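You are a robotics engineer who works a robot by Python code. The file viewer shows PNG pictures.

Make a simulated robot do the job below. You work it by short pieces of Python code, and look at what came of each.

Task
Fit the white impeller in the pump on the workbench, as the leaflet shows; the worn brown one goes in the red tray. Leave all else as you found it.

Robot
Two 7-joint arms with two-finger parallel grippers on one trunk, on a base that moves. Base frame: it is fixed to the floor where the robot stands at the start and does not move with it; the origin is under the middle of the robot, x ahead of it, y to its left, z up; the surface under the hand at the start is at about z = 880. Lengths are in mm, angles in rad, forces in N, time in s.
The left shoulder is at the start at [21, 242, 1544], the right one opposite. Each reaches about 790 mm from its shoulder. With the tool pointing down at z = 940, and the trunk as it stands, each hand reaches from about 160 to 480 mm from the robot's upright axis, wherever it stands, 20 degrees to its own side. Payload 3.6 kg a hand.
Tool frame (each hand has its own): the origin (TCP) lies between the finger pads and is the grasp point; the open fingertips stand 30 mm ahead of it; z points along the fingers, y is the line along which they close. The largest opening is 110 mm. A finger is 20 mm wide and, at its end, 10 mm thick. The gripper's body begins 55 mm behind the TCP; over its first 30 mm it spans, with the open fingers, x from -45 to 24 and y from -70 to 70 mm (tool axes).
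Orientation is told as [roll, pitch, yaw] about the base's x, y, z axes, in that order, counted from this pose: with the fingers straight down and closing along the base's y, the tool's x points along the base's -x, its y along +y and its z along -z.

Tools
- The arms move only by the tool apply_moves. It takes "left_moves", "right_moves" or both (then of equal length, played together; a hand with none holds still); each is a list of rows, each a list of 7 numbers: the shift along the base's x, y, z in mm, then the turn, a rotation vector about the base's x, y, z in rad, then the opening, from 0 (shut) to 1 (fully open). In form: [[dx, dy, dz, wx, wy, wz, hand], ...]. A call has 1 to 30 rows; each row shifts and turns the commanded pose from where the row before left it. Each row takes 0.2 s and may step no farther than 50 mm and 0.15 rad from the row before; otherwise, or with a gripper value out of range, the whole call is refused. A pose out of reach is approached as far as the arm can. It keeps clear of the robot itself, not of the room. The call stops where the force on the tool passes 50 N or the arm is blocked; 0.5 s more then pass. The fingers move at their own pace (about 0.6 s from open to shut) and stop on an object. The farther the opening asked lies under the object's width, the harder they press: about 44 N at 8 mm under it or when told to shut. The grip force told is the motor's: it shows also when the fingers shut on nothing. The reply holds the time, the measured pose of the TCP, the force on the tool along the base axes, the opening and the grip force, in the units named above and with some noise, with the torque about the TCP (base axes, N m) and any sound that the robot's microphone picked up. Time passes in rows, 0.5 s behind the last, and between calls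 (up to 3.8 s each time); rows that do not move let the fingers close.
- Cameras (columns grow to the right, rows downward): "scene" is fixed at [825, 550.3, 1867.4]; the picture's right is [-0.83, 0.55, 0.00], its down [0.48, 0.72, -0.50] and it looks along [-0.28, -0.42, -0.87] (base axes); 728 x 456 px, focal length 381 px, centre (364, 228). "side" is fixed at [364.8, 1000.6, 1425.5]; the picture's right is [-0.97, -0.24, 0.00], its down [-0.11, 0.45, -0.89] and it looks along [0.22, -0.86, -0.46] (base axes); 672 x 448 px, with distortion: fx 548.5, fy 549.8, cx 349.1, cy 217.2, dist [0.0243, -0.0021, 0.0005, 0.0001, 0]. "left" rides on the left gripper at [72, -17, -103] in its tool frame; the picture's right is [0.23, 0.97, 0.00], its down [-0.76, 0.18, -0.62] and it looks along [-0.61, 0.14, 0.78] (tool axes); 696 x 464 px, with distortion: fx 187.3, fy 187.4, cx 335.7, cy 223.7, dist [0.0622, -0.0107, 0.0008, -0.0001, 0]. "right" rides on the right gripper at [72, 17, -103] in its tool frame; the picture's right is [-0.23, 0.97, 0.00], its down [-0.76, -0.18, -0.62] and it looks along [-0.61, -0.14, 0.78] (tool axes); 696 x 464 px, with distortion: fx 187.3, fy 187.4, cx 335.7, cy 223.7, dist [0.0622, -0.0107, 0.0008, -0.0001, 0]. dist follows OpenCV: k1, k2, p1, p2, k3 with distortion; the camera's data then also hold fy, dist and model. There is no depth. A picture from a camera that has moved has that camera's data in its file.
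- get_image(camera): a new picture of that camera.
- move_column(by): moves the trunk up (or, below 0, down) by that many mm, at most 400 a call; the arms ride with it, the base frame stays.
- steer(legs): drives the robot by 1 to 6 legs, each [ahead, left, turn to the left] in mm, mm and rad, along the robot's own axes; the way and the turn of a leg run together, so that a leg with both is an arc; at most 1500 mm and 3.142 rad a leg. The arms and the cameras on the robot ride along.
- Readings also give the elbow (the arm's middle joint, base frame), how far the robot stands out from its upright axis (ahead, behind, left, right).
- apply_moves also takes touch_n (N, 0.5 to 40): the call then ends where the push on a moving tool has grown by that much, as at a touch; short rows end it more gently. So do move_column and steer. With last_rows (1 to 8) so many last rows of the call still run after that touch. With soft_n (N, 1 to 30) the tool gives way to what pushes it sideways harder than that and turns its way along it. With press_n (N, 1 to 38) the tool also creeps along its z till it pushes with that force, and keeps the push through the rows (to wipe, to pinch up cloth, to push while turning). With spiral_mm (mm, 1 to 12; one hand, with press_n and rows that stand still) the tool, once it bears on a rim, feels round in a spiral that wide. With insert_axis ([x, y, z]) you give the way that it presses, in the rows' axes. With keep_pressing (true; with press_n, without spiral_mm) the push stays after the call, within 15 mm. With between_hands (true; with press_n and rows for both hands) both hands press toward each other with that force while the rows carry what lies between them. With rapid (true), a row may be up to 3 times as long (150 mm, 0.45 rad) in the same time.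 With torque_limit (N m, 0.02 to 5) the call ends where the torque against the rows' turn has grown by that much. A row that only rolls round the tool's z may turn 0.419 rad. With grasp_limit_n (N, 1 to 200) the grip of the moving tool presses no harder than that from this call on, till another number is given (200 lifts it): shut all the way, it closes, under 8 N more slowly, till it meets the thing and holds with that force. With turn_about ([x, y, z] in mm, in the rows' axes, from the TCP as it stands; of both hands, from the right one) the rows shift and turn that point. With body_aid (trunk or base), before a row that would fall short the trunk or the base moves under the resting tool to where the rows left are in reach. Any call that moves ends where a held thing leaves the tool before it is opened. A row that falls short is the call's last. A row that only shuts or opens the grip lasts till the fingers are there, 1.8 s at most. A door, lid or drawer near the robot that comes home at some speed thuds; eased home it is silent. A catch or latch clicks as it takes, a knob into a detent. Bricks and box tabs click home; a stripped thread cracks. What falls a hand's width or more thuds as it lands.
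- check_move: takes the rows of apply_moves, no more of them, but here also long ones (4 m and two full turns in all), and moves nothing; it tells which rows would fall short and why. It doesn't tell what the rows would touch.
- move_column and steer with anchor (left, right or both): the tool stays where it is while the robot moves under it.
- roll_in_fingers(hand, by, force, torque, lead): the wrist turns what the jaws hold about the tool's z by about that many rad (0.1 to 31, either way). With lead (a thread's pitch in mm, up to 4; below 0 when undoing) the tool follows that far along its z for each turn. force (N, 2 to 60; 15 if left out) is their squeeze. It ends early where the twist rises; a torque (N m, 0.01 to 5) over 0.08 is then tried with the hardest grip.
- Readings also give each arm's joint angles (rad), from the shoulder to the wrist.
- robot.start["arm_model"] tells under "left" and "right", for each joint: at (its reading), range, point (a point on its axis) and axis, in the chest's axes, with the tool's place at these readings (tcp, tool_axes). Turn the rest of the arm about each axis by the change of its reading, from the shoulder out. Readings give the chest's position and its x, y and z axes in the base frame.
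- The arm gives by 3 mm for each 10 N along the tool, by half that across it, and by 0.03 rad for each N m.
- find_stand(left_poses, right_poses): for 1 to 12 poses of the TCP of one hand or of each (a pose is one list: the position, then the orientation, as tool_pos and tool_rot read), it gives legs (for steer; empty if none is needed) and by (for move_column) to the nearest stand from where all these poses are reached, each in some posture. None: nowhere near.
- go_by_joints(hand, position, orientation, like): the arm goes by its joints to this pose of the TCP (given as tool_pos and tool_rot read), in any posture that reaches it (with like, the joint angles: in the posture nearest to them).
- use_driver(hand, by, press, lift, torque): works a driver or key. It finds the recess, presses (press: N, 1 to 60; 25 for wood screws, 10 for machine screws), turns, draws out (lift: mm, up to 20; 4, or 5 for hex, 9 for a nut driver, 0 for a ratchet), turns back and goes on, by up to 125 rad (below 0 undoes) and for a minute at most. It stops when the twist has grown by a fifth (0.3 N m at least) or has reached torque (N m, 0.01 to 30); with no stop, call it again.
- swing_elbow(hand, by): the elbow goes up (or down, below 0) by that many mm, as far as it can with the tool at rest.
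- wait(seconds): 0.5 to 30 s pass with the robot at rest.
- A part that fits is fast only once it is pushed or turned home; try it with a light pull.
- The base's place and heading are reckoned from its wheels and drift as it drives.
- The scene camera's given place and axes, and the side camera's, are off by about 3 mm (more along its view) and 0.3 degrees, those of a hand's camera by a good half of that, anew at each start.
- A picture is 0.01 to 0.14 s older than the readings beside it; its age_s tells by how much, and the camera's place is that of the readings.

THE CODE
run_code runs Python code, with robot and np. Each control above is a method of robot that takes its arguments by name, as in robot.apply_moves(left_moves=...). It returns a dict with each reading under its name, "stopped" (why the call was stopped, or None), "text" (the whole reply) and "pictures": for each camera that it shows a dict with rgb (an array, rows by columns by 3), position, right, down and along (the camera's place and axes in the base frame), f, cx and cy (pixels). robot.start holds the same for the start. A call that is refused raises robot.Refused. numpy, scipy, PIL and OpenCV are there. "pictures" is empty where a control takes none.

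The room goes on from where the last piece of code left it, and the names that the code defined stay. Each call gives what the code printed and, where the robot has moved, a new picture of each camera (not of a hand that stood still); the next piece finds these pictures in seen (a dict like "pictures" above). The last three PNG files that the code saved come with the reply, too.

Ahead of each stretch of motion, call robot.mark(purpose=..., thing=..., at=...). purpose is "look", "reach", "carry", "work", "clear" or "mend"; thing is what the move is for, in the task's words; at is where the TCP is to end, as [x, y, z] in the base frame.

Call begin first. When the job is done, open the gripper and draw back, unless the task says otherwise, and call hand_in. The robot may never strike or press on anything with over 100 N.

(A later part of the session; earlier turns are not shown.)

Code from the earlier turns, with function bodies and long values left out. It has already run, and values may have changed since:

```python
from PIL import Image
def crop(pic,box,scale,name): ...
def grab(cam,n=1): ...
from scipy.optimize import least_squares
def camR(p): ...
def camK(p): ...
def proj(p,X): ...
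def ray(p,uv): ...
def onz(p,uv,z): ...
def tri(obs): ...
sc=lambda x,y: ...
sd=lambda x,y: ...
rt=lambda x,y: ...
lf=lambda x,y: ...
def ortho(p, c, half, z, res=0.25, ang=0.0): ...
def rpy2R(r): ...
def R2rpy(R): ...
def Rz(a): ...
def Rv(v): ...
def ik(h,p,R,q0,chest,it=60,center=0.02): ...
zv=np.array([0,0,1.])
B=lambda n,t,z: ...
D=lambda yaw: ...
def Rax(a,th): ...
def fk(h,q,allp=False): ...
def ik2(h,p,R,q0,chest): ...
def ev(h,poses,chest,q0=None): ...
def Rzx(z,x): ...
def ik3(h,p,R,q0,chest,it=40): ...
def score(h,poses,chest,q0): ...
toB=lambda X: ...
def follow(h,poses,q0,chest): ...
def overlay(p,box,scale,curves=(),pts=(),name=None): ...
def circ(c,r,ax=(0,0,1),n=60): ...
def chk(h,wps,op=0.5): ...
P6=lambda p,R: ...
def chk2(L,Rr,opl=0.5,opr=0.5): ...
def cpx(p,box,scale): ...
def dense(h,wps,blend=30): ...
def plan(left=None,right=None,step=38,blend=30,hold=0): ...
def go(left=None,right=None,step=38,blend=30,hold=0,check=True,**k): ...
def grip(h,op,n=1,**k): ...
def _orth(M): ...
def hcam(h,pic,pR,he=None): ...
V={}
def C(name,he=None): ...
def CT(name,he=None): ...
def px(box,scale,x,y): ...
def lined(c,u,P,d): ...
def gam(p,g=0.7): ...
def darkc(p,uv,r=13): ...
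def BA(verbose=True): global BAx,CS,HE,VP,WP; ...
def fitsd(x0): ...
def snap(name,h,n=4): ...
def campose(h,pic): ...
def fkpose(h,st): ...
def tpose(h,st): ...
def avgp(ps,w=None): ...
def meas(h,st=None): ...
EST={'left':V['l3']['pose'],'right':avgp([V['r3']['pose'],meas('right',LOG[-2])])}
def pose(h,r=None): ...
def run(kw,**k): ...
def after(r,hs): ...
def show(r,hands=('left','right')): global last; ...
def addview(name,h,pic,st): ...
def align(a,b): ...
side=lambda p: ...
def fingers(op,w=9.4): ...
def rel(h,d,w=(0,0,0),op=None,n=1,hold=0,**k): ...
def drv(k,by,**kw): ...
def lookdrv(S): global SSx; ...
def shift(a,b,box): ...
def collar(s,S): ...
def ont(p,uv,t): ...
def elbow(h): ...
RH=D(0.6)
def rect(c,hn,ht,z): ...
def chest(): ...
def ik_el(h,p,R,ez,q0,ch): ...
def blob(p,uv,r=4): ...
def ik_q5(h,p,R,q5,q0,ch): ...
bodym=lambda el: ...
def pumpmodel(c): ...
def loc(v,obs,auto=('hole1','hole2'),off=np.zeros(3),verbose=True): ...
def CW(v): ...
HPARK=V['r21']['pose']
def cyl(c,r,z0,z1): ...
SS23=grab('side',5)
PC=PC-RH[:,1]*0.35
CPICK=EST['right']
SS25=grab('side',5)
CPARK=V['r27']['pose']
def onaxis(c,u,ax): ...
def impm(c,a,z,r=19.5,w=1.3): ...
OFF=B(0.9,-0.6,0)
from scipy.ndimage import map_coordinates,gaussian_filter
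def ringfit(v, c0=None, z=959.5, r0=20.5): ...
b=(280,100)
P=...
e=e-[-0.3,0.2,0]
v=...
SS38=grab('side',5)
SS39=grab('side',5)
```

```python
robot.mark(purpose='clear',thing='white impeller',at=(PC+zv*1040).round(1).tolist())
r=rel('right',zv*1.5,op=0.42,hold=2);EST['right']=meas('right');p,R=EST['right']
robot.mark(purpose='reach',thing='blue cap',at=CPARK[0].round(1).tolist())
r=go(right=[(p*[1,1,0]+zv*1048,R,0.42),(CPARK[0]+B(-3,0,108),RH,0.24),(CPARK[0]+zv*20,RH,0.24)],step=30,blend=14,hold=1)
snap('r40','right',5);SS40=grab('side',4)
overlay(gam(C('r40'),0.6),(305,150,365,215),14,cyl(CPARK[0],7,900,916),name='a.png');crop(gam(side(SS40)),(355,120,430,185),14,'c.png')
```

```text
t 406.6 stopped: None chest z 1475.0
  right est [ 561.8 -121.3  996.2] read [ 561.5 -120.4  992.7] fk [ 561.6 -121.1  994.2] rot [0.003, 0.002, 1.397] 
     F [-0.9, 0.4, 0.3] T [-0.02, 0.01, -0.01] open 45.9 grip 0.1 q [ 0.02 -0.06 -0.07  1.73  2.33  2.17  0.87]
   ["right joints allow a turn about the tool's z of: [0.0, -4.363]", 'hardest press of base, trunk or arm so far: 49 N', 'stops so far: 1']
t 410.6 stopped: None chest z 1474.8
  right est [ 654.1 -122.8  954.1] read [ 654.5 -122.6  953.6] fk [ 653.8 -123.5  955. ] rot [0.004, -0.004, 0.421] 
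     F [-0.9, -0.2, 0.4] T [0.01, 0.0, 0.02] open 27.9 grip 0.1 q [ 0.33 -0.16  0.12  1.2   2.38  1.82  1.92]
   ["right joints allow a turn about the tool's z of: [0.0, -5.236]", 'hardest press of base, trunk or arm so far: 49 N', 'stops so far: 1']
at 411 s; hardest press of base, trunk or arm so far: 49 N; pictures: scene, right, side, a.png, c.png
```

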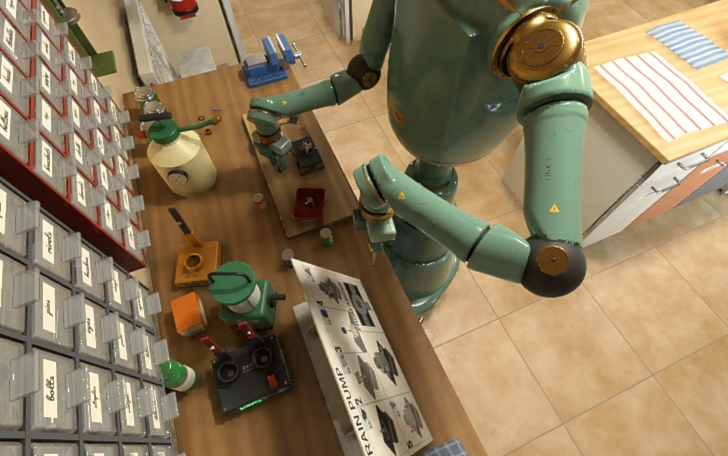

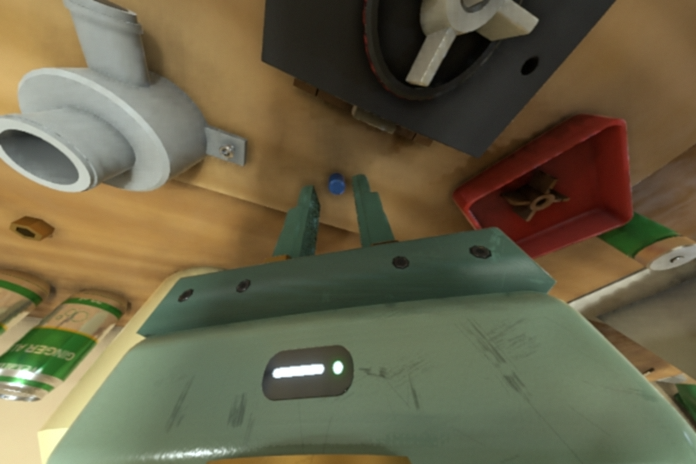

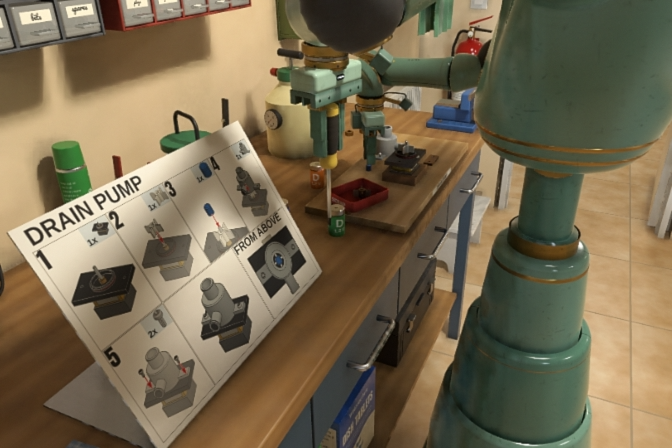

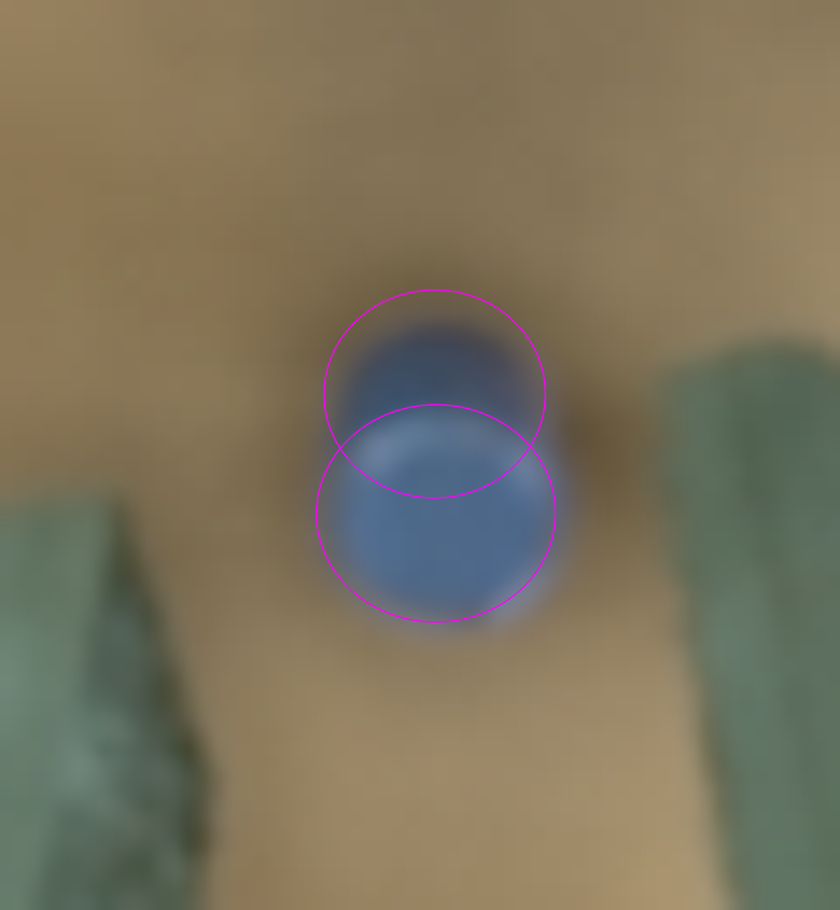

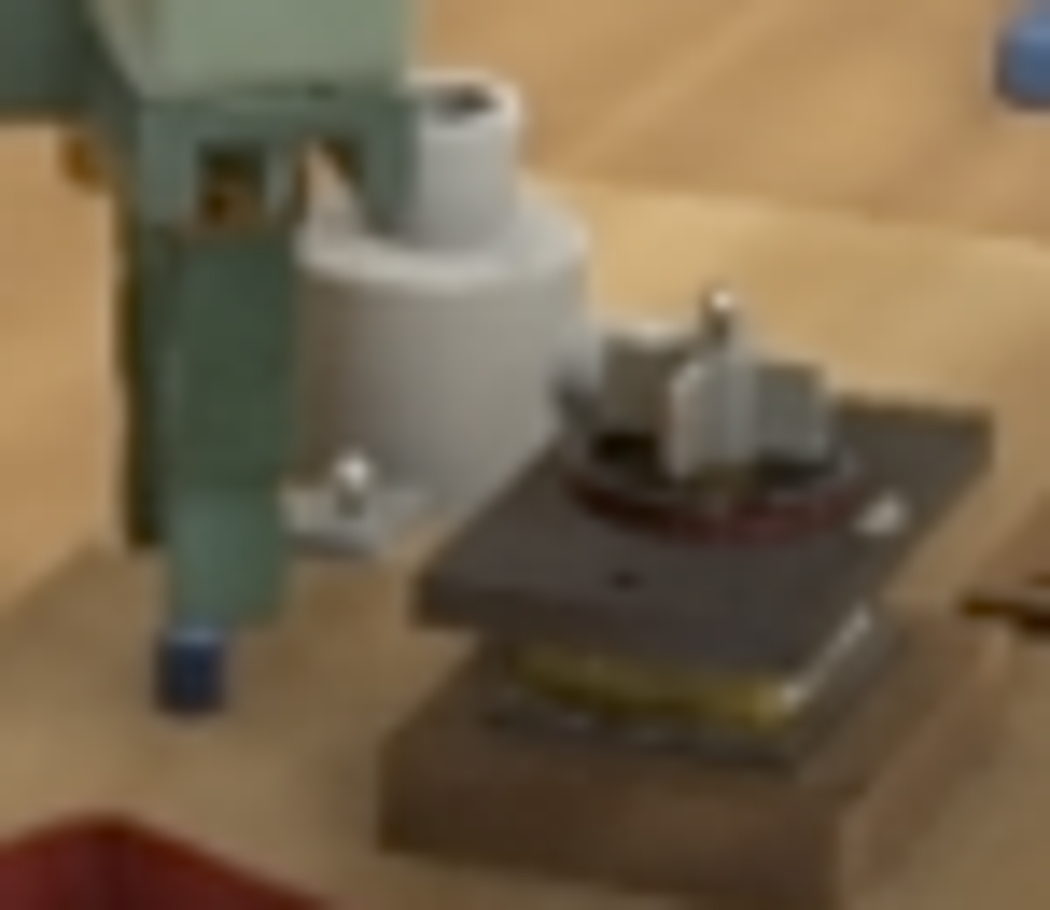

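```python
p,R=V['r40']['pose'];d=CPARK[0]+R@np.array([-1.0,0.3,0])-p
r=rel('right',d,op=0.2,n=3)
r=grip('right',0.0,2,grasp_limit_n=200);snap('r41','right',5);assert 11<r['right_opening']<15
p,R=EST['right'];OFF=B(0.5,-0.6,0)
robot.mark(purpose='carry',thing='blue cap',at=CPICK[0].round(1).tolist())
r=go(right=[(p+B(-2,0,104),RH),(PC-OFF+zv*1041,RH),(PC-OFF+zv*1028,RH)],step=28,blend=11,hold=1)
snap('r42','right',6)
print(ringfit('r42',z=962),ringfit('r26',z=962),elbow('right'))
Image.fromarray(np.hstack([overlay(gam(CT(v),0.55),(312,150,360,215),11,[circ([0,0,17.5],7),circ([0,0,33.5],7)]) for v in('r26','r41','r42')])).save('a.png')
```

```text
t 411.7 stopped: None chest z 1474.8
  right est [ 654.6 -121.4  933.4] read [ 655.3 -121.2  933.2] fk [ 654.4 -121.9  934.1] rot [0.004, -0.004, 0.421] 
     F [-1.0, -0.9, 0.0] T [-0.01, 0.01, -0.03] open 22.1 grip 0.1 q [ 0.35 -0.17  0.16  1.1   2.41  1.71  1.96]
   ["right joints allow a turn about the tool's z of: [0.0, -5.236]", 'hardest press of base, trunk or arm so far: 49 N', 'stops so far: 1']
t 412.4 stopped: None chest z 1474.8
  right est [ 654.8 -121.4  933.4] read [ 656.7 -121.2  932.5] fk [ 654.8 -121.3  934.6] rot [0.004, -0.002, 0.421] 
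     F [1.1, 0.3, 0.5] T [0.02, -0.01, -0.04] open 13.0 grip 44.1 q [ 0.35 -0.17  0.16  1.1   2.41  1.71  1.96]
   ["right joints allow a turn about the tool's z of: [0.0, -5.236]", 'hardest press of base, trunk or arm so far: 49 N', 'stops so far: 1']
t 414.8 stopped: None chest z 1475.0
  right est [ 561.  -121.2 1027.5] read [ 561.4 -121.1 1027.4] fk [ 560.5 -121.  1027.3] rot [-0.004, 0.004, 0.418] 
     F [0.4, -0.1, 0.5] T [0.03, -0.01, -0.01] open 13.0 grip 44.3 q [ 0.02 -0.06 -0.07  1.84  2.2   2.36  1.72]
   ["right joints allow a turn about the tool's z of: [0.0, -5.411]", 'hardest press of base, trunk or arm so far: 49 N', 'stops so far: 1']
(array([-1.386, -0.94 , 65.343]), np.float64(22.83176727772666)) (array([-0.99 ,  0.093, 68.269]), np.float64(21.813943033242968)) [  53. -219. -313.]
at 415 s; hardest press of base, trunk or arm so far: 49 N; pictures: scene, right, side, a.png
```

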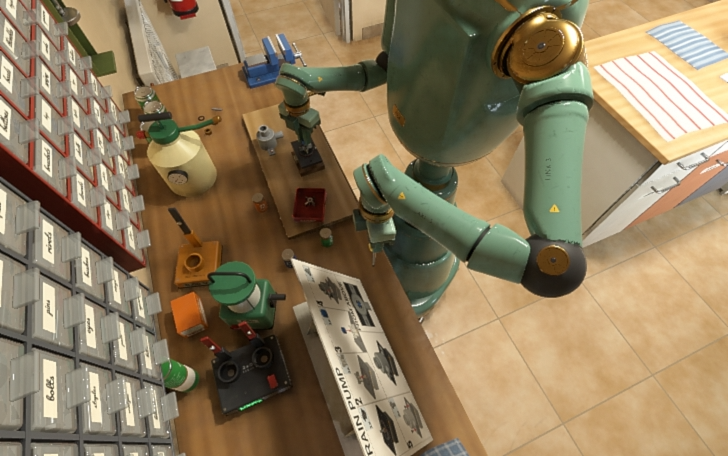

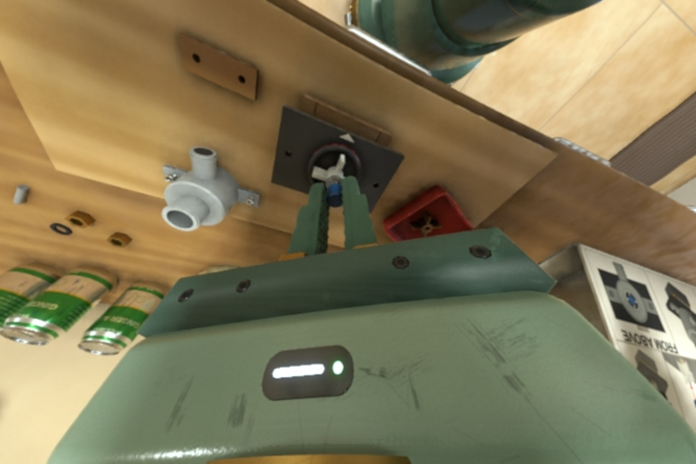

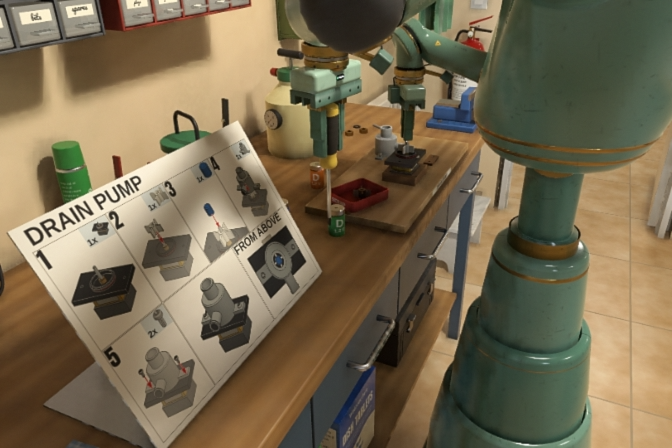

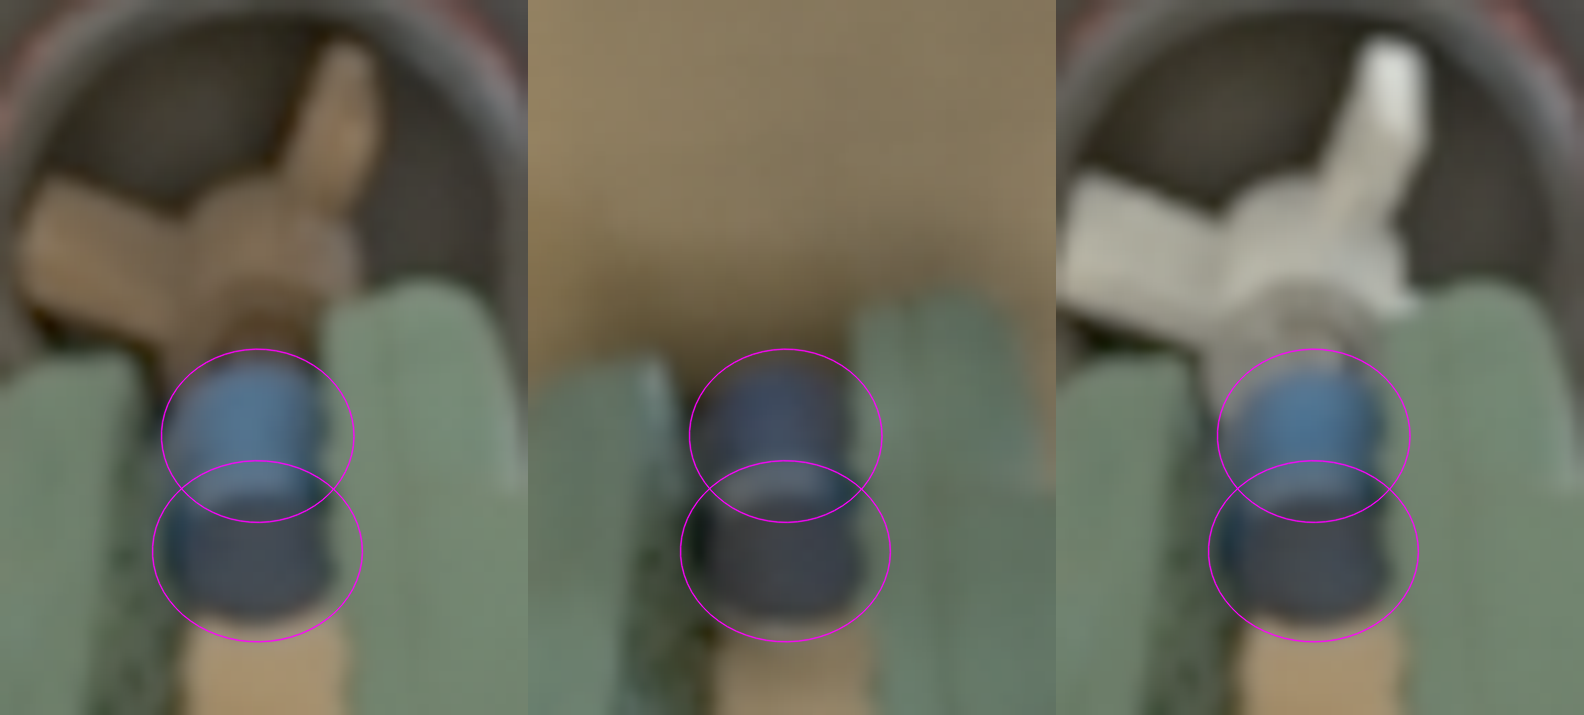

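```python
WP['tri']=(WP['triR']+WP['triL']+WP['triT'])/3
def tric(v):
    u=proj(C(v),WP['tri']-OFF)[0];a=V[v]['pic']['rgbf'][...,2]
    for i in range(2):
        x,y=int(round(u[0])),int(round(u[1]));w=a[y-9:y+10,x-13:x+14];bg=np.median(w);m=np.clip((w-bg)/(w.max()-bg)-0.3,0,0.4);Y,X=np.mgrid[-9:10,-13:14];u=np.array([x+(m*X).sum()/m.sum(),y+(m*Y).sum()/m.sum()])
    return u
for v in('r25','r26','r42'):
    loc(v,{'tri':tric(v)},auto=('hole1','hole2','thrR','thrL'),off=OFF)
```

```text
r25 world [ 561.07 -122.48 1014.83] [-0.004  0.002  0.42 ] offset [ 0.98 -0.76 -0.13] res [-0.2  0.1 -0.2  0.1  0.   0.1  1.1 -1.  -0.1  0.3]
r26 world [ 560.97 -122.37 1029.48] [-0.005  0.002  0.421] offset [ 0.26 -0.99 -0.79] res [ 0.1  0.3 -0.1  0.1 -0.1  0.   1.1 -1.  -0.5 -0.1]
r42 world [ 561.66 -121.21 1027.21] [-0.004  0.003  0.42 ] offset [ 0.33 -0.12 -0.14] res [ 0.   0.3 -0.2  0.1 -0.2  0.1  1.5 -0.9 -0.2 -0. ]
at 415 s; hardest press of base, trunk or arm so far: 49 N; pictures: none, as the robot has not moved
```

```python
robot.mark(purpose='work',thing='blue cap',at=CPICK[0].round(1).tolist())
dl=B(-0.65,-1.2,0)
r=run({'right_moves':[[float(dl[0]),float(dl[1]),-1.0,0,0,0,0.0]]+[[0,0,-1.7,0,0,0,0.0]]*7},touch_n=6)
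snap('r43','right',4);P=loc('r43',{'tri':tric('r43')},auto=('hole1','hole2','thrR','thrL'),off=OFF)
if P[0][2]<1021:
    r=grip('right',0.0,5,press_n=20);snap('r44','right',5);P=loc('r44',{'tri':tric('r44')},auto=('hole1','hole2','thrR','thrL'),off=OFF);v='r44'
else:v='r43'
SS44=grab('side',5);print(elbow('right'),shift(SS25,SS44,(398,110,420,140)))
Image.fromarray(np.hstack([overlay(gam(CT(w),0.55),(305,140,365,215),11) for w in('r25',v)])).save('a.png')
```

```text
t 416.7 stopped: None chest z 1475.1
  right est [ 560.5 -122.6 1015. ] read [ 561.6 -123.4 1015.9] fk [ 560.5 -123.2 1016.6] rot [-0.004, 0.0, 0.42] 
     F [0.2, 1.4, 1.3] T [0.03, 0.0, -0.02] open 13.0 grip 43.7 q [ 0.02 -0.08 -0.04  1.81  2.22  2.28  1.74]
   ["right joints allow a turn about the tool's z of: [0.0, -5.411]", 'hardest press of base, trunk or arm so far: 49 N', 'stops so far: 1']
r43 world [ 561.41 -122.99 1016.03] [-0.004  0.002  0.419] offset [ 0.94 -0.22  0.77] res [ 0.   0.3 -0.3  0.1 -0.3  0.   1.4 -1.1 -0.   0.2]
t 417.8 stopped: None chest z 1474.5
  right est [ 560.4 -122.8 1014.3] read [ 560.8 -123.1 1014.2] fk [ 559.9 -122.6 1014.3] rot [-0.004, -0.003, 0.42] 
     F [-3.0, -1.0, 19.7] T [0.02, 0.02, -0.01] open 13.0 grip 44.0 q [ 0.02 -0.07 -0.05  1.8   2.25  2.27  1.76]
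   ["right joints allow a turn about the tool's z of: [0.0, -5.411]", 'heard: snap', 'hardest press of base, trunk or arm so far: 49 N', 'stops so far: 1']
r44 world [ 561.12 -122.52 1014.71] [-0.006 -0.003  0.418] offset [0.98 0.06 0.46] res [ 0.1  0.3 -0.3  0.1 -0.2  0.   1.7 -1.1 -0.1  0.1]
[  55. -218. -312.] [-0.019  0.188]
at 418 s; hardest press of base, trunk or arm so far: 49 N; pictures: scene, right, side, a.png
```

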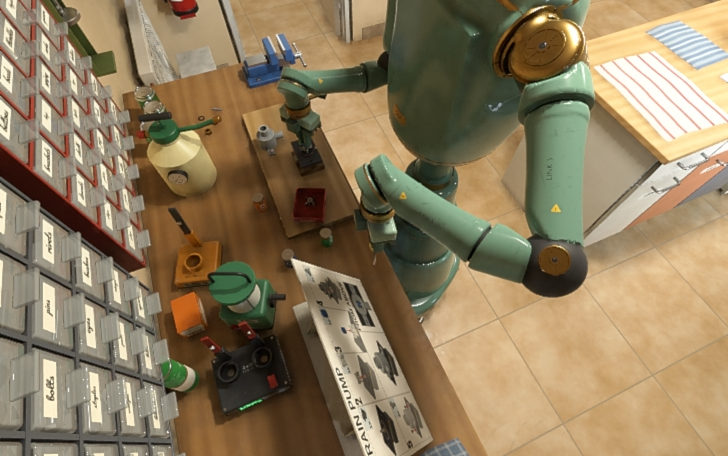

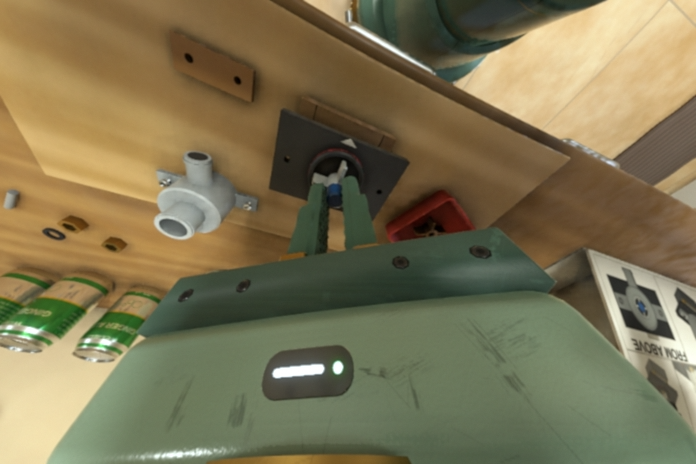

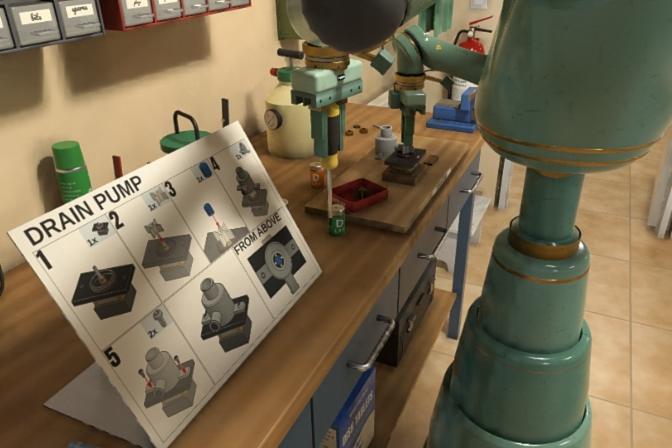

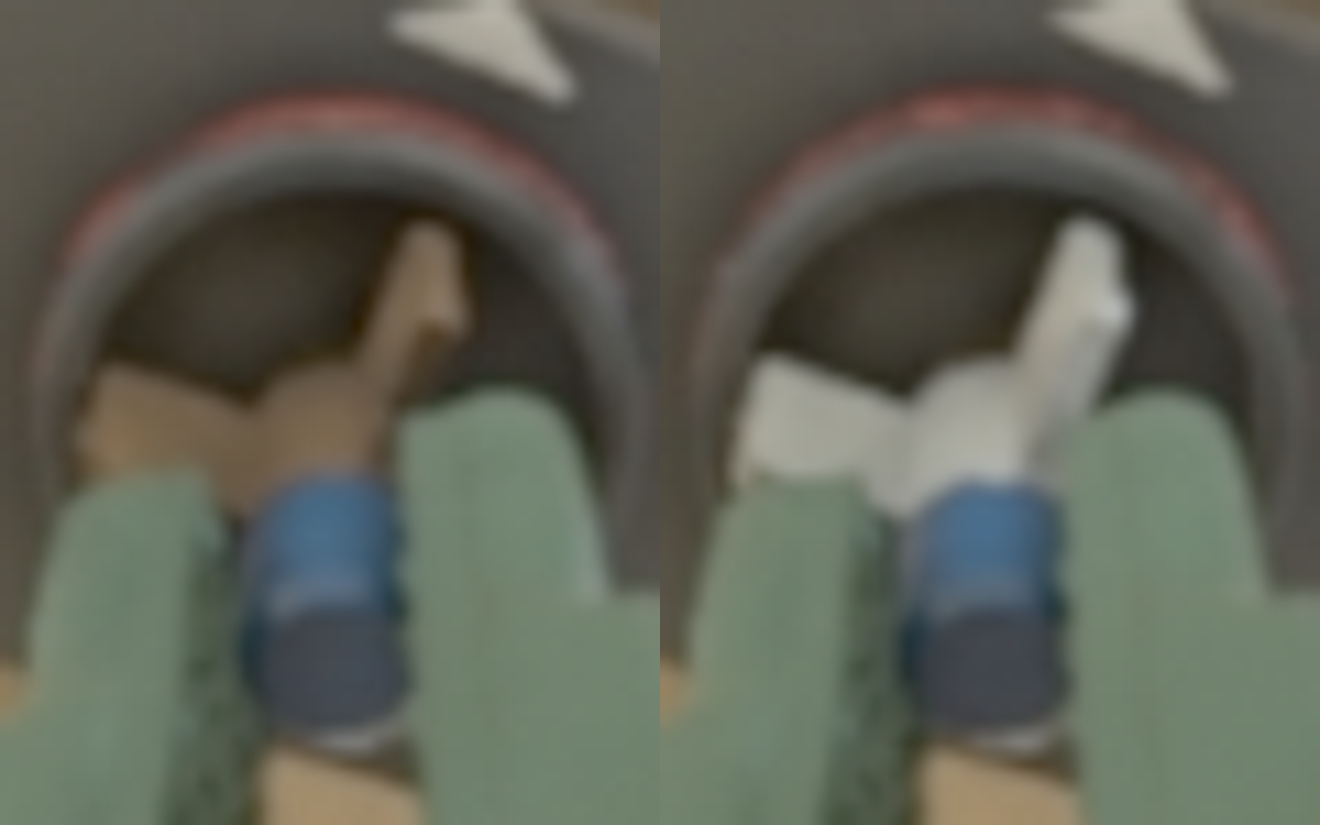

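```python
r=rel('right',zv*4.5,n=2)
try:
    r=grip('right',0.0,5,press_n=2.5,insert_axis=[0,0,1])
except robot.Refused as e: print('refused',e)
snap('r45','right',5);P=loc('r45',{'tri':tric('r45')},auto=('hole1','hole2','thrR','thrL'),off=OFF)
SS45=grab('side',5);print(shift(SS25,SS45,(398,110,420,140)))
```

```text
t 418.4 stopped: None chest z 1474.8
  right est [ 560.  -123.4 1014.3] read [ 560.9 -123.2 1014.3] fk [ 559.2 -123.7 1014.3] rot [-0.004, -0.002, 0.42] 
     F [1.8, 1.2, 5.6] T [0.0, -0.05, -0.04] open 13.0 grip 43.8 q [ 0.01 -0.07 -0.05  1.8   2.24  2.27  1.76]
   ["right joints allow a turn about the tool's z of: [0.0, -5.411]", 'hardest press of base, trunk or arm so far: 49 N', 'stops so far: 1']
t 419.6 stopped: None chest z 1475.4
  right est [ 561.1 -123.7 1017.4] read [ 560.9 -123.7 1016.5] fk [ 561.2 -123.7 1018.3] rot [-0.002, 0.001, 0.421] 
     F [1.4, 1.5, 0.2] T [0.05, -0.04, -0.01] open 13.0 grip 44.1 q [ 0.02 -0.07 -0.06  1.81  2.23  2.3   1.75]
   ["right joints allow a turn about the tool's z of: [0.0, -5.411]", 'heard: pop', 'hardest press of base, trunk or arm so far: 49 N', 'stops so far: 1']
r45 world [ 560.97 -123.19 1018.12] [-0.004  0.002  0.42 ] offset [0.09 0.31 0.76] res [ 0.   0.5 -0.2  0.  -0.3  0.   1.7 -0.5  0.   0. ]
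[ 0.056 -1.261]
at 420 s; hardest press of base, trunk or arm so far: 49 N; pictures: scene, right, side
```

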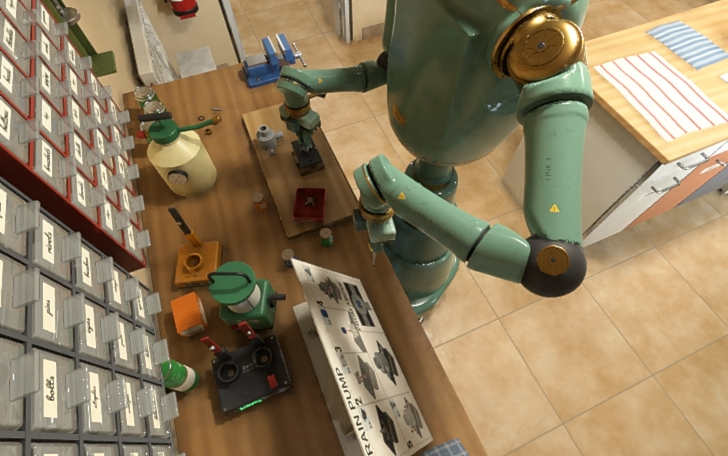

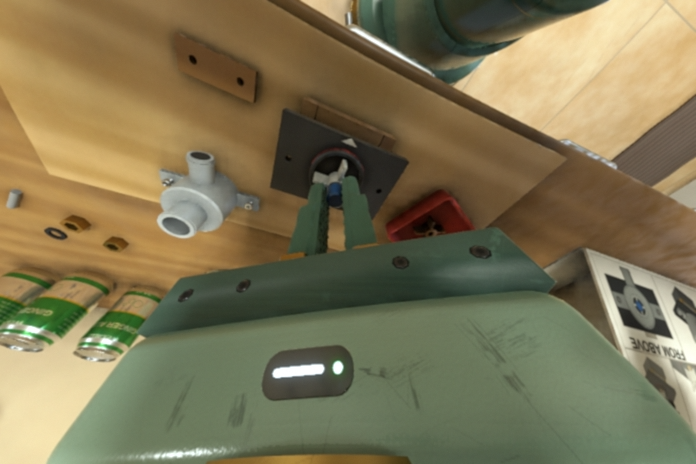

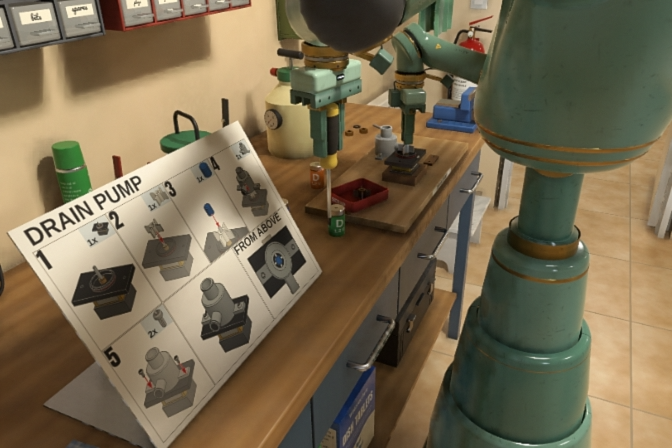

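```python
robot.mark(purpose='work',thing='blue cap',at=CPICK[0].round(1).tolist())
dl=B(0.2,0.7,0)
r=run({'right_moves':[[float(dl[0]),float(dl[1]),3,0,0,0,0.0],[0,0,4,0,0,0,0.0],[0,0,3,0,0,0,0.0]]})
snap('r46','right',4);P=loc('r46',{'tri':tric('r46')},auto=('hole1','hole2','thrR','thrL'),off=OFF)
dl=V['r44']['wpose'][0]-P[0];print(toB(dl))
r=run({'right_moves':[[float(dl[0]),float(dl[1]),-1.0,0,0,0,0.0]]+[[0,0,float(dl[2]+1)/6,0,0,0,0.0]]*6},touch_n=6)
assert r['right_tool_pos'][2]<1020
r=grip('right',0.0,5,press_n=18);snap('r47','right',4);P=loc('r47',{'tri':tric('r47')},auto=('hole1','hole2','thrR','thrL'),off=OFF)
r=rel('right',zv*4.5,n=2,hold=4);print([l for l in r['text'].split('\n') if 'force' in l])
```

```text
t 420.5 stopped: None chest z 1475.5
  right est [ 561.2 -123.1 1027.4] read [ 560.6 -123.  1026.8] fk [ 561.2 -123.6 1028.3] rot [-0.004, 0.002, 0.421] 
     F [-0.2, 0.3, -0.8] T [0.01, 0.0, 0.02] open 13.0 grip 43.8 q [ 0.02 -0.05 -0.08  1.84  2.2   2.36  1.72]
   ["right joints allow a turn about the tool's z of: [0.0, -5.411]", 'hardest press of base, trunk or arm so far: 49 N', 'stops so far: 1']
r46 world [ 561.06 -122.6  1027.96] [-0.005  0.002  0.42 ] offset [0.01 0.48 0.18] res [ 0.1  0.4 -0.2  0.1 -0.3 -0.   1.6 -0.5 -0.2 -0.1]
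[  0.062   0.075 -13.251]
t 422.2 stopped: None chest z 1475.5
  right est [ 561.3 -123.  1014.6] read [ 561.4 -122.8 1015.4] fk [ 561.5 -123.  1016.5] rot [-0.004, 0.002, 0.421] 
     F [-1.2, 0.2, 3.5] T [-0.01, 0.04, -0.02] open 13.0 grip 44.1 q [ 0.02 -0.08 -0.05  1.8   2.22  2.28  1.75]
   ["right joints allow a turn about the tool's z of: [0.0, -5.411]", 'hardest press of base, trunk or arm so far: 49 N', 'stops so far: 1']
t 423.4 stopped: None chest z 1475.4
  right est [ 560.6 -123.5 1014.2] read [ 561.4 -122.8 1013.9] fk [ 559.7 -124.3 1014.5] rot [-0.005, 0.0, 0.418] 
     F [-3.6, -1.2, 18.5] T [-0.02, 0.13, -0.03] open 13.0 grip 44.4 q [ 0.02 -0.07 -0.06  1.8   2.25  2.27  1.77]
   ["right joints allow a turn about the tool's z of: [0.0, -5.411]", 'heard: snap', 'hardest press of base, trunk or arm so far: 49 N', 'stops so far: 1']
r47 world [ 561.05 -122.55 1014.82] [-0.006  0.001  0.418] offset [0.76 0.67 0.39] res [-0.   0.4 -0.3  0.  -0.2  0.1  1.6 -0.8 -0.   0. ]
t 424.7 stopped: None chest z 1475.9
  right est [ 561.4 -122.9 1014.7] read [ 561.7 -122.8 1014. ] fk [ 561.2 -123.  1015.4] rot [-0.002, 0.001, 0.42] 
     F [-3.4, -0.3, 6.8] T [0.04, 0.08, 0.0] open 13.0 grip 43.8 q [ 0.02 -0.07 -0.06  1.8   2.24  2.28  1.76]
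   ["right joints allow a turn about the tool's z of: [0.0, -5.411]", 'hardest press of base, trunk or arm so far: 49 N', 'stops so far: 1']
['left_ft_force: [-0.7, 0.1, -1.4]', 'left_mean force: [0.32, -0.17, -0.87]', 'left_grip_force: 44.0', 'right_ft_force: [-3.4, -0.3, 6.8]', 'right_mean force: [-3.79, -0.05, 7.18]', 'right_grip_force: 43.8']
at 425 s; hardest press of base, trunk or arm so far: 49 N; pictures: scene, side
```

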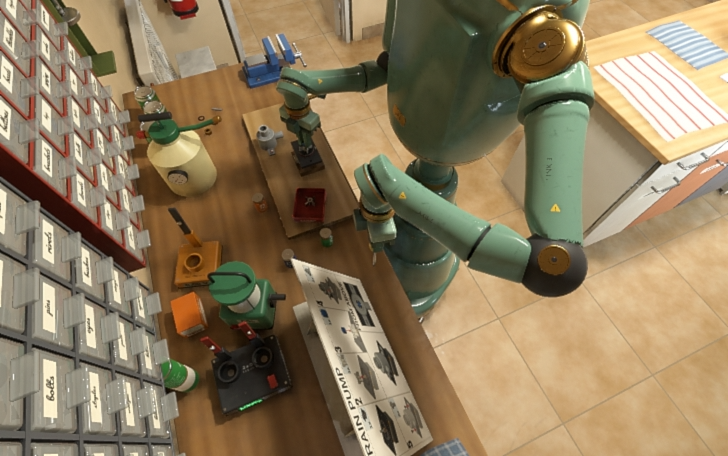

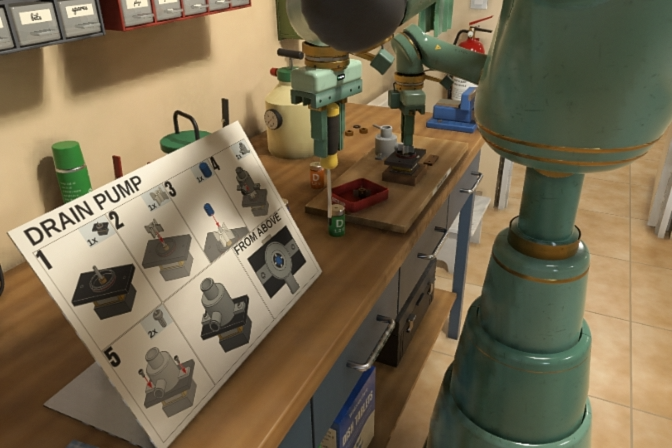

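```python
r=rel('right',[-0.5,0,2.8],n=3,hold=4);print(r['right_mean force'])
if r['right_mean force'][2]>-0.9 and 'pop' not in r['text']:
    r=rel('right',[0,0,(r['right_mean force'][2]+1.6)/3.0],n=1,hold=4);print(r['right_mean force'])
snap('r48','right',4);P=loc('r48',{'tri':tric('r48')},auto=('hole1','hole2','thrR','thrL'),off=OFF)
SS48=grab('side',5);print(shift(SS25,SS48,(398,110,420,140)))
```

```text
t 426.2 stopped: None chest z 1475.0
  right est [ 560.8 -122.8 1016.9] read [ 561.5 -122.6 1014. ] fk [ 559.5 -122.  1014.7] rot [-0.006, 0.0, 0.417] 
     F [1.6, -0.8, 1.5] T [0.0, 0.0, -0.03] open 13.0 grip 44.3 q [ 0.01 -0.07 -0.06  1.8   2.24  2.28  1.76]
   ["right joints allow a turn about the tool's z of: [0.0, -5.411]", 'hardest press of base, trunk or arm so far: 49 N', 'stops so far: 1']
[1.21, -1.6, 1.22]
t 427.3 stopped: None chest z 1474.9
  right est [ 560.8 -122.8 1017.1] read [ 561.8 -122.6 1014. ] fk [ 559.8 -122.9 1014.6] rot [-0.001, 0.003, 0.422] 
     F [-0.9, 0.1, -5.2] T [0.02, 0.06, -0.02] open 13.0 grip 43.9 q [ 0.02 -0.07 -0.06  1.8   2.24  2.28  1.76]
   ["right joints allow a turn about the tool's z of: [0.0, -5.411]", 'hardest press of base, trunk or arm so far: 49 N', 'stops so far: 1']
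[-0.16, 0.08, -4.73]
r48 world [ 561.11 -122.41 1015.43] [-0.004  0.002  0.42 ] offset [ 0.3   0.35 -1.19] res [ 0.1  0.2 -0.1  0.2 -0.2  0.1  1.7 -1.5 -0.6 -0. ]
[-0.195 -0.   ]
at 427 s; hardest press of base, trunk or arm so far: 49 N; pictures: scene, side
```

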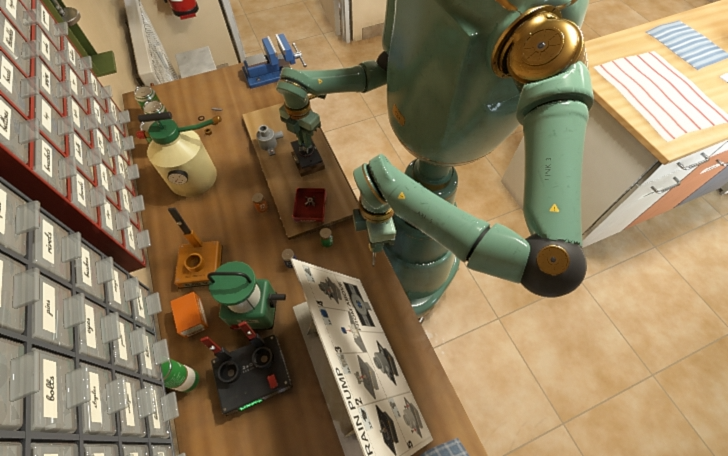

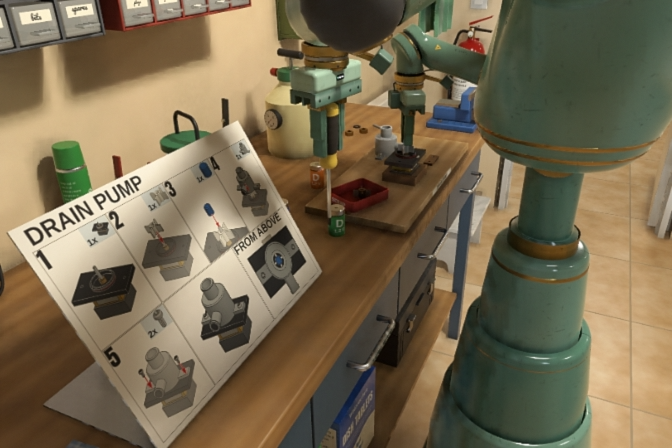

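```python
robot.mark(purpose='clear',thing='blue cap',at=(PC+zv*1050).round(1).tolist())
r=rel('right',-zv*1.6,op=0.24,hold=2);EST['right']=meas('right');p,R=EST['right'];snap('r49','right',4)
assert 'pop' not in r['text']
robot.mark(purpose='reach',thing='pump housing',at=HPARK[0].round(1).tolist())
r=go(right=[(p*[1,1,0]+zv*1056,R,0.3),(HPARK[0]+B(-6,8,80),HPARK[1],0.66),(HPARK[0]+zv*14,HPARK[1],0.66)],step=30,blend=13,hold=1)
snap('r50','right',5);SS50=grab('side',5)
crop(gam(C('r50')),(260,100,420,255),7,'b.png')
Image.fromarray(np.hstack([overlay(gam(side(s)),(385,130,430,170),17) for s in (SS23,SS50)])).save('c.png');print(shift(SS23,SS50,(401,135,413,144)))
```

```text
t 428.0 stopped: None chest z 1475.0
  right est [ 560.7 -122.7 1015.3] read [ 561.1 -122.8 1014.1] fk [ 559.  -121.5 1014.8] rot [-0.001, 0.003, 0.422] 
     F [0.0, -1.0, -0.2] T [0.0, -0.02, 0.0] open 26.6 grip 0.1 q [ 0.01 -0.07 -0.06  1.8   2.24  2.28  1.76]
   ["right joints allow a turn about the tool's z of: [0.0, -5.411]", 'hardest press of base, trunk or arm so far: 49 N', 'stops so far: 1']
t 430.6 stopped: None chest z 1474.9
  right est [ 659.3 -250.5  973.1] read [ 659.9 -251.2  972.1] fk [ 658.8 -250.   973.7] rot [-0.002, -0.001, 0.419] 
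     F [-0.1, -0.5, 0.2] T [0.01, -0.02, -0.02] open 73.0 grip 0.0 q [0.38 0.02 0.29 1.2  2.45 1.9  1.66]
   ["right joints allow a turn about the tool's z of: [1.571, -4.887]", 'hardest press of base, trunk or arm so far: 49 N', 'stops so far: 1']
[-0.176 -0.098]
at 431 s; hardest press of base, trunk or arm so far: 49 N; pictures: scene, right, side, b.png, c.png
```

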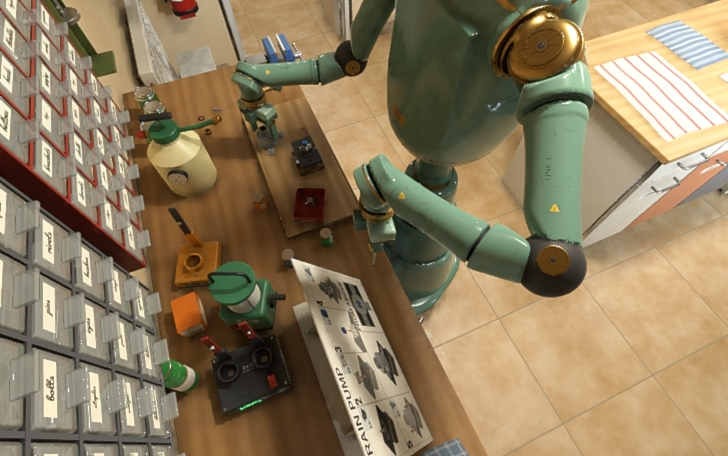

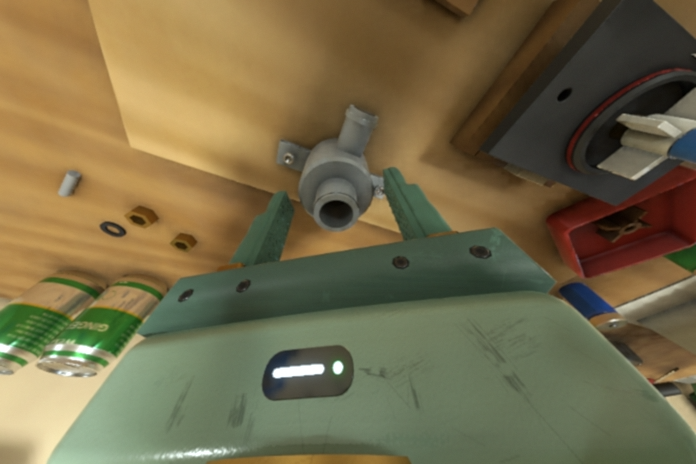

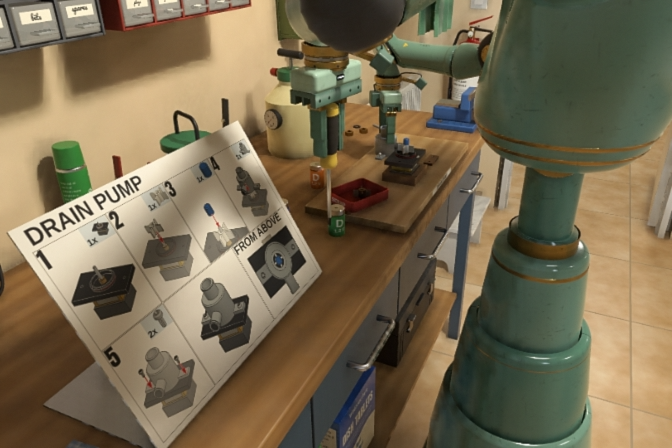

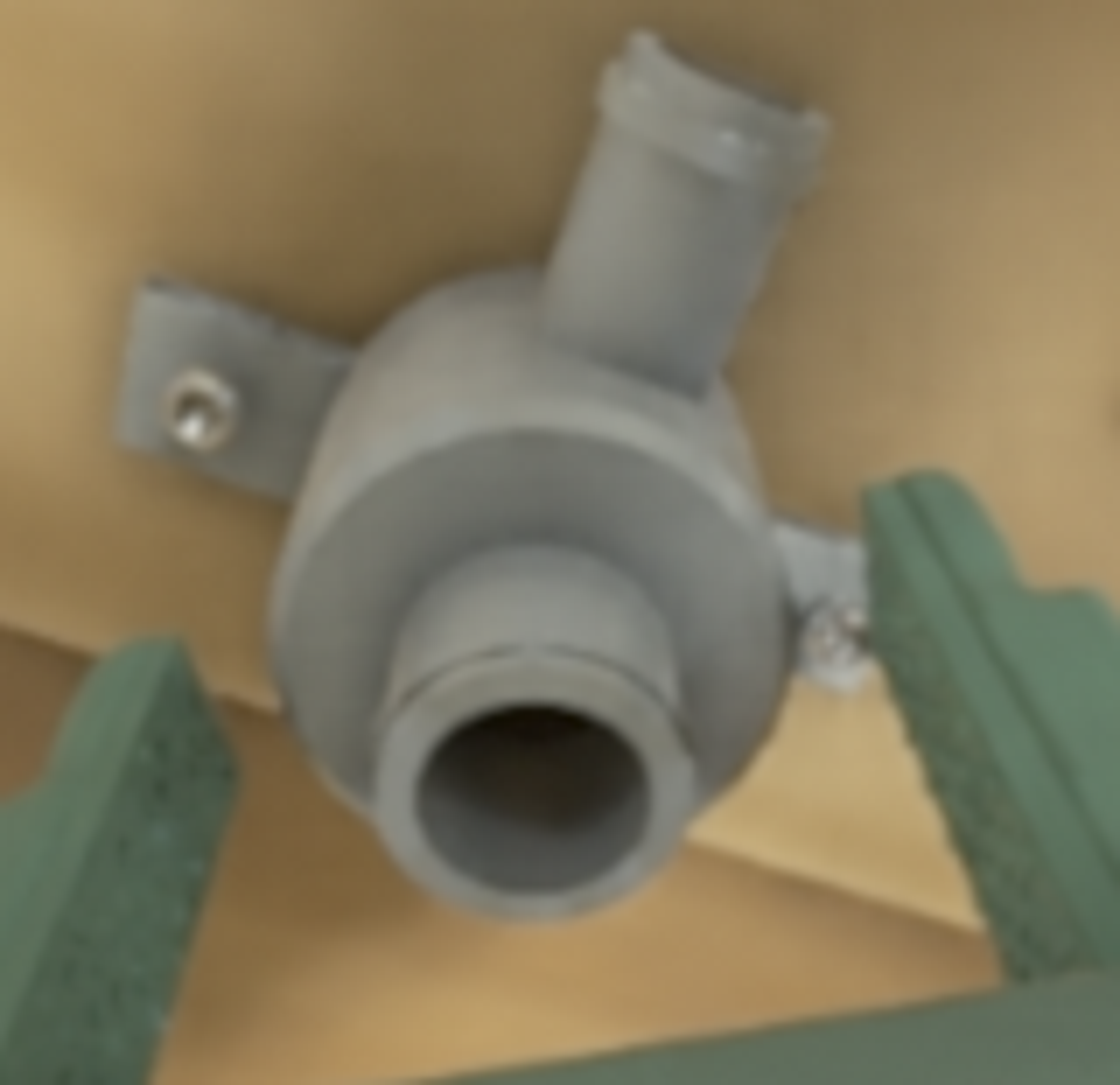

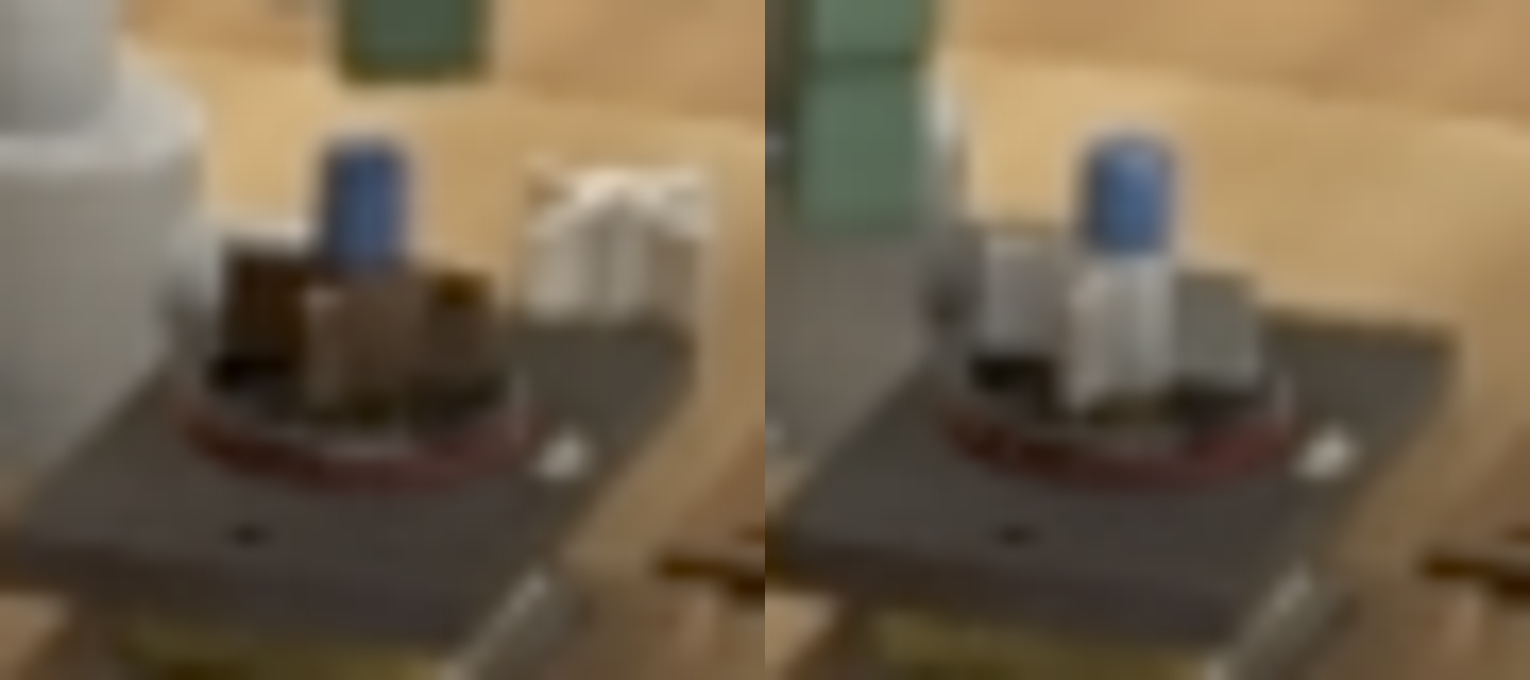

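```python
b=(260,100);p,R=V['r50']['pose']
X=onz(C('r50'),px(b,7,534,797),972.8);X0=onz(C('r21'),px(b,7,527,885),972.8);print(toB(X),toB(X0))
d=HPARK[0]+(X-X0)-p;print(toB(d))
r=rel('right',d,op=0.57,n=2)
r=grip('right',0.0,2);snap('r51','right',5);assert 55<r['right_opening']<59
def hshift(a,b_):
    out=[]
    for box,zt in(((314,208,358,243),-13.5),((347,105,383,136),29),((271,140,282,170),53),((318,138,337,148),59)):
        s=shift(V[a]['pic'],V[b_]['pic'],box);u=np.array([(box[0]+box[2])/2,(box[1]+box[3])/2]);c=CT(a);out.append((onz(c,u,zt)[:2].round(1),(onz(c,u+s,zt)-onz(c,u,zt))[:2].round(2)))
    return out
print(hshift('r21','r51'))
Image.fromarray(np.hstack([overlay(gam(CT(w)),(265,100,390,250),6.3) for w in('r21','r51')])).save('a.png')
for v in('r19','r20'):loc(v,{'plateBR':px(b,7,*{'r19':(54,612),'r20':(79,572)}[v]),'plateFL':px(b,7,*{'r19':(1039,430),'r20':(1000,402)}[v]),'plateFRb':px(b,7,*{'r19':(148,44),'r20':(174,42)}[v])},off=OFF)
```

```text
[ 659.178 -250.09   972.8  ] [ 658.512 -250.188  972.8  ]
[  0.215   0.758 -13.724]
t 431.5 stopped: None chest z 1475.4
  right est [ 659.3 -249.5  959.3] read [ 659.9 -249.   959.3] fk [ 658.  -248.9  958.7] rot [-0.002, 0.001, 0.419] 
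     F [-0.2, 0.3, -0.3] T [-0.01, -0.02, -0.06] open 62.9 grip 0.0 q [0.38 0.02 0.29 1.14 2.48 1.82 1.7 ]
   ["right joints allow a turn about the tool's z of: [1.571, -4.887]", 'hardest press of base, trunk or arm so far: 49 N', 'stops so far: 1']
t 432.6 stopped: None chest z 1475.4
  right est [ 659.1 -249.6  959.3] read [ 658.7 -251.   959.4] fk [ 657.9 -248.8  958.9] rot [0.001, -0.004, 0.417] 
     F [-0.6, -0.3, 0.2] T [-0.04, 0.03, 0.0] open 57.0 grip 43.5 q [0.38 0.02 0.29 1.14 2.49 1.82 1.7 ]
   ["right joints allow a turn about the tool's z of: [1.571, -4.887]", 'hardest press of base, trunk or arm so far: 49 N', 'stops so far: 1']
[(array([0.8, 0.9]), array([ 0.38, -0.14])), (array([43.4, 29.1]), array([0.91, 0.02])), (array([ 30.3, -41.2]), array([-0.22, -0.56])), (array([28.4,  0.5]), array([0.36, 0.1 ]))]
r19 world [ 562.06 -120.82 1015.37] [-0.003 -0.002  0.419] offset [ 1.6   0.16 -0.36] res [ 0.2 -0.8 -0.2  0.6  1.7 -0.5 -0.3  0.3 -0.2  0.1]
r20 world [ 560.55 -120.79 1029.17] [-0.002 -0.002  0.42 ] offset [ 0.74 -0.26 -0.12] res [ 0.1 -0.4 -0.2  0.7  1.3 -0.7 -0.2  0.4 -0.3  0. ]
at 433 s; hardest press of base, trunk or arm so far: 49 N; pictures: scene, right, side, a.png
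```

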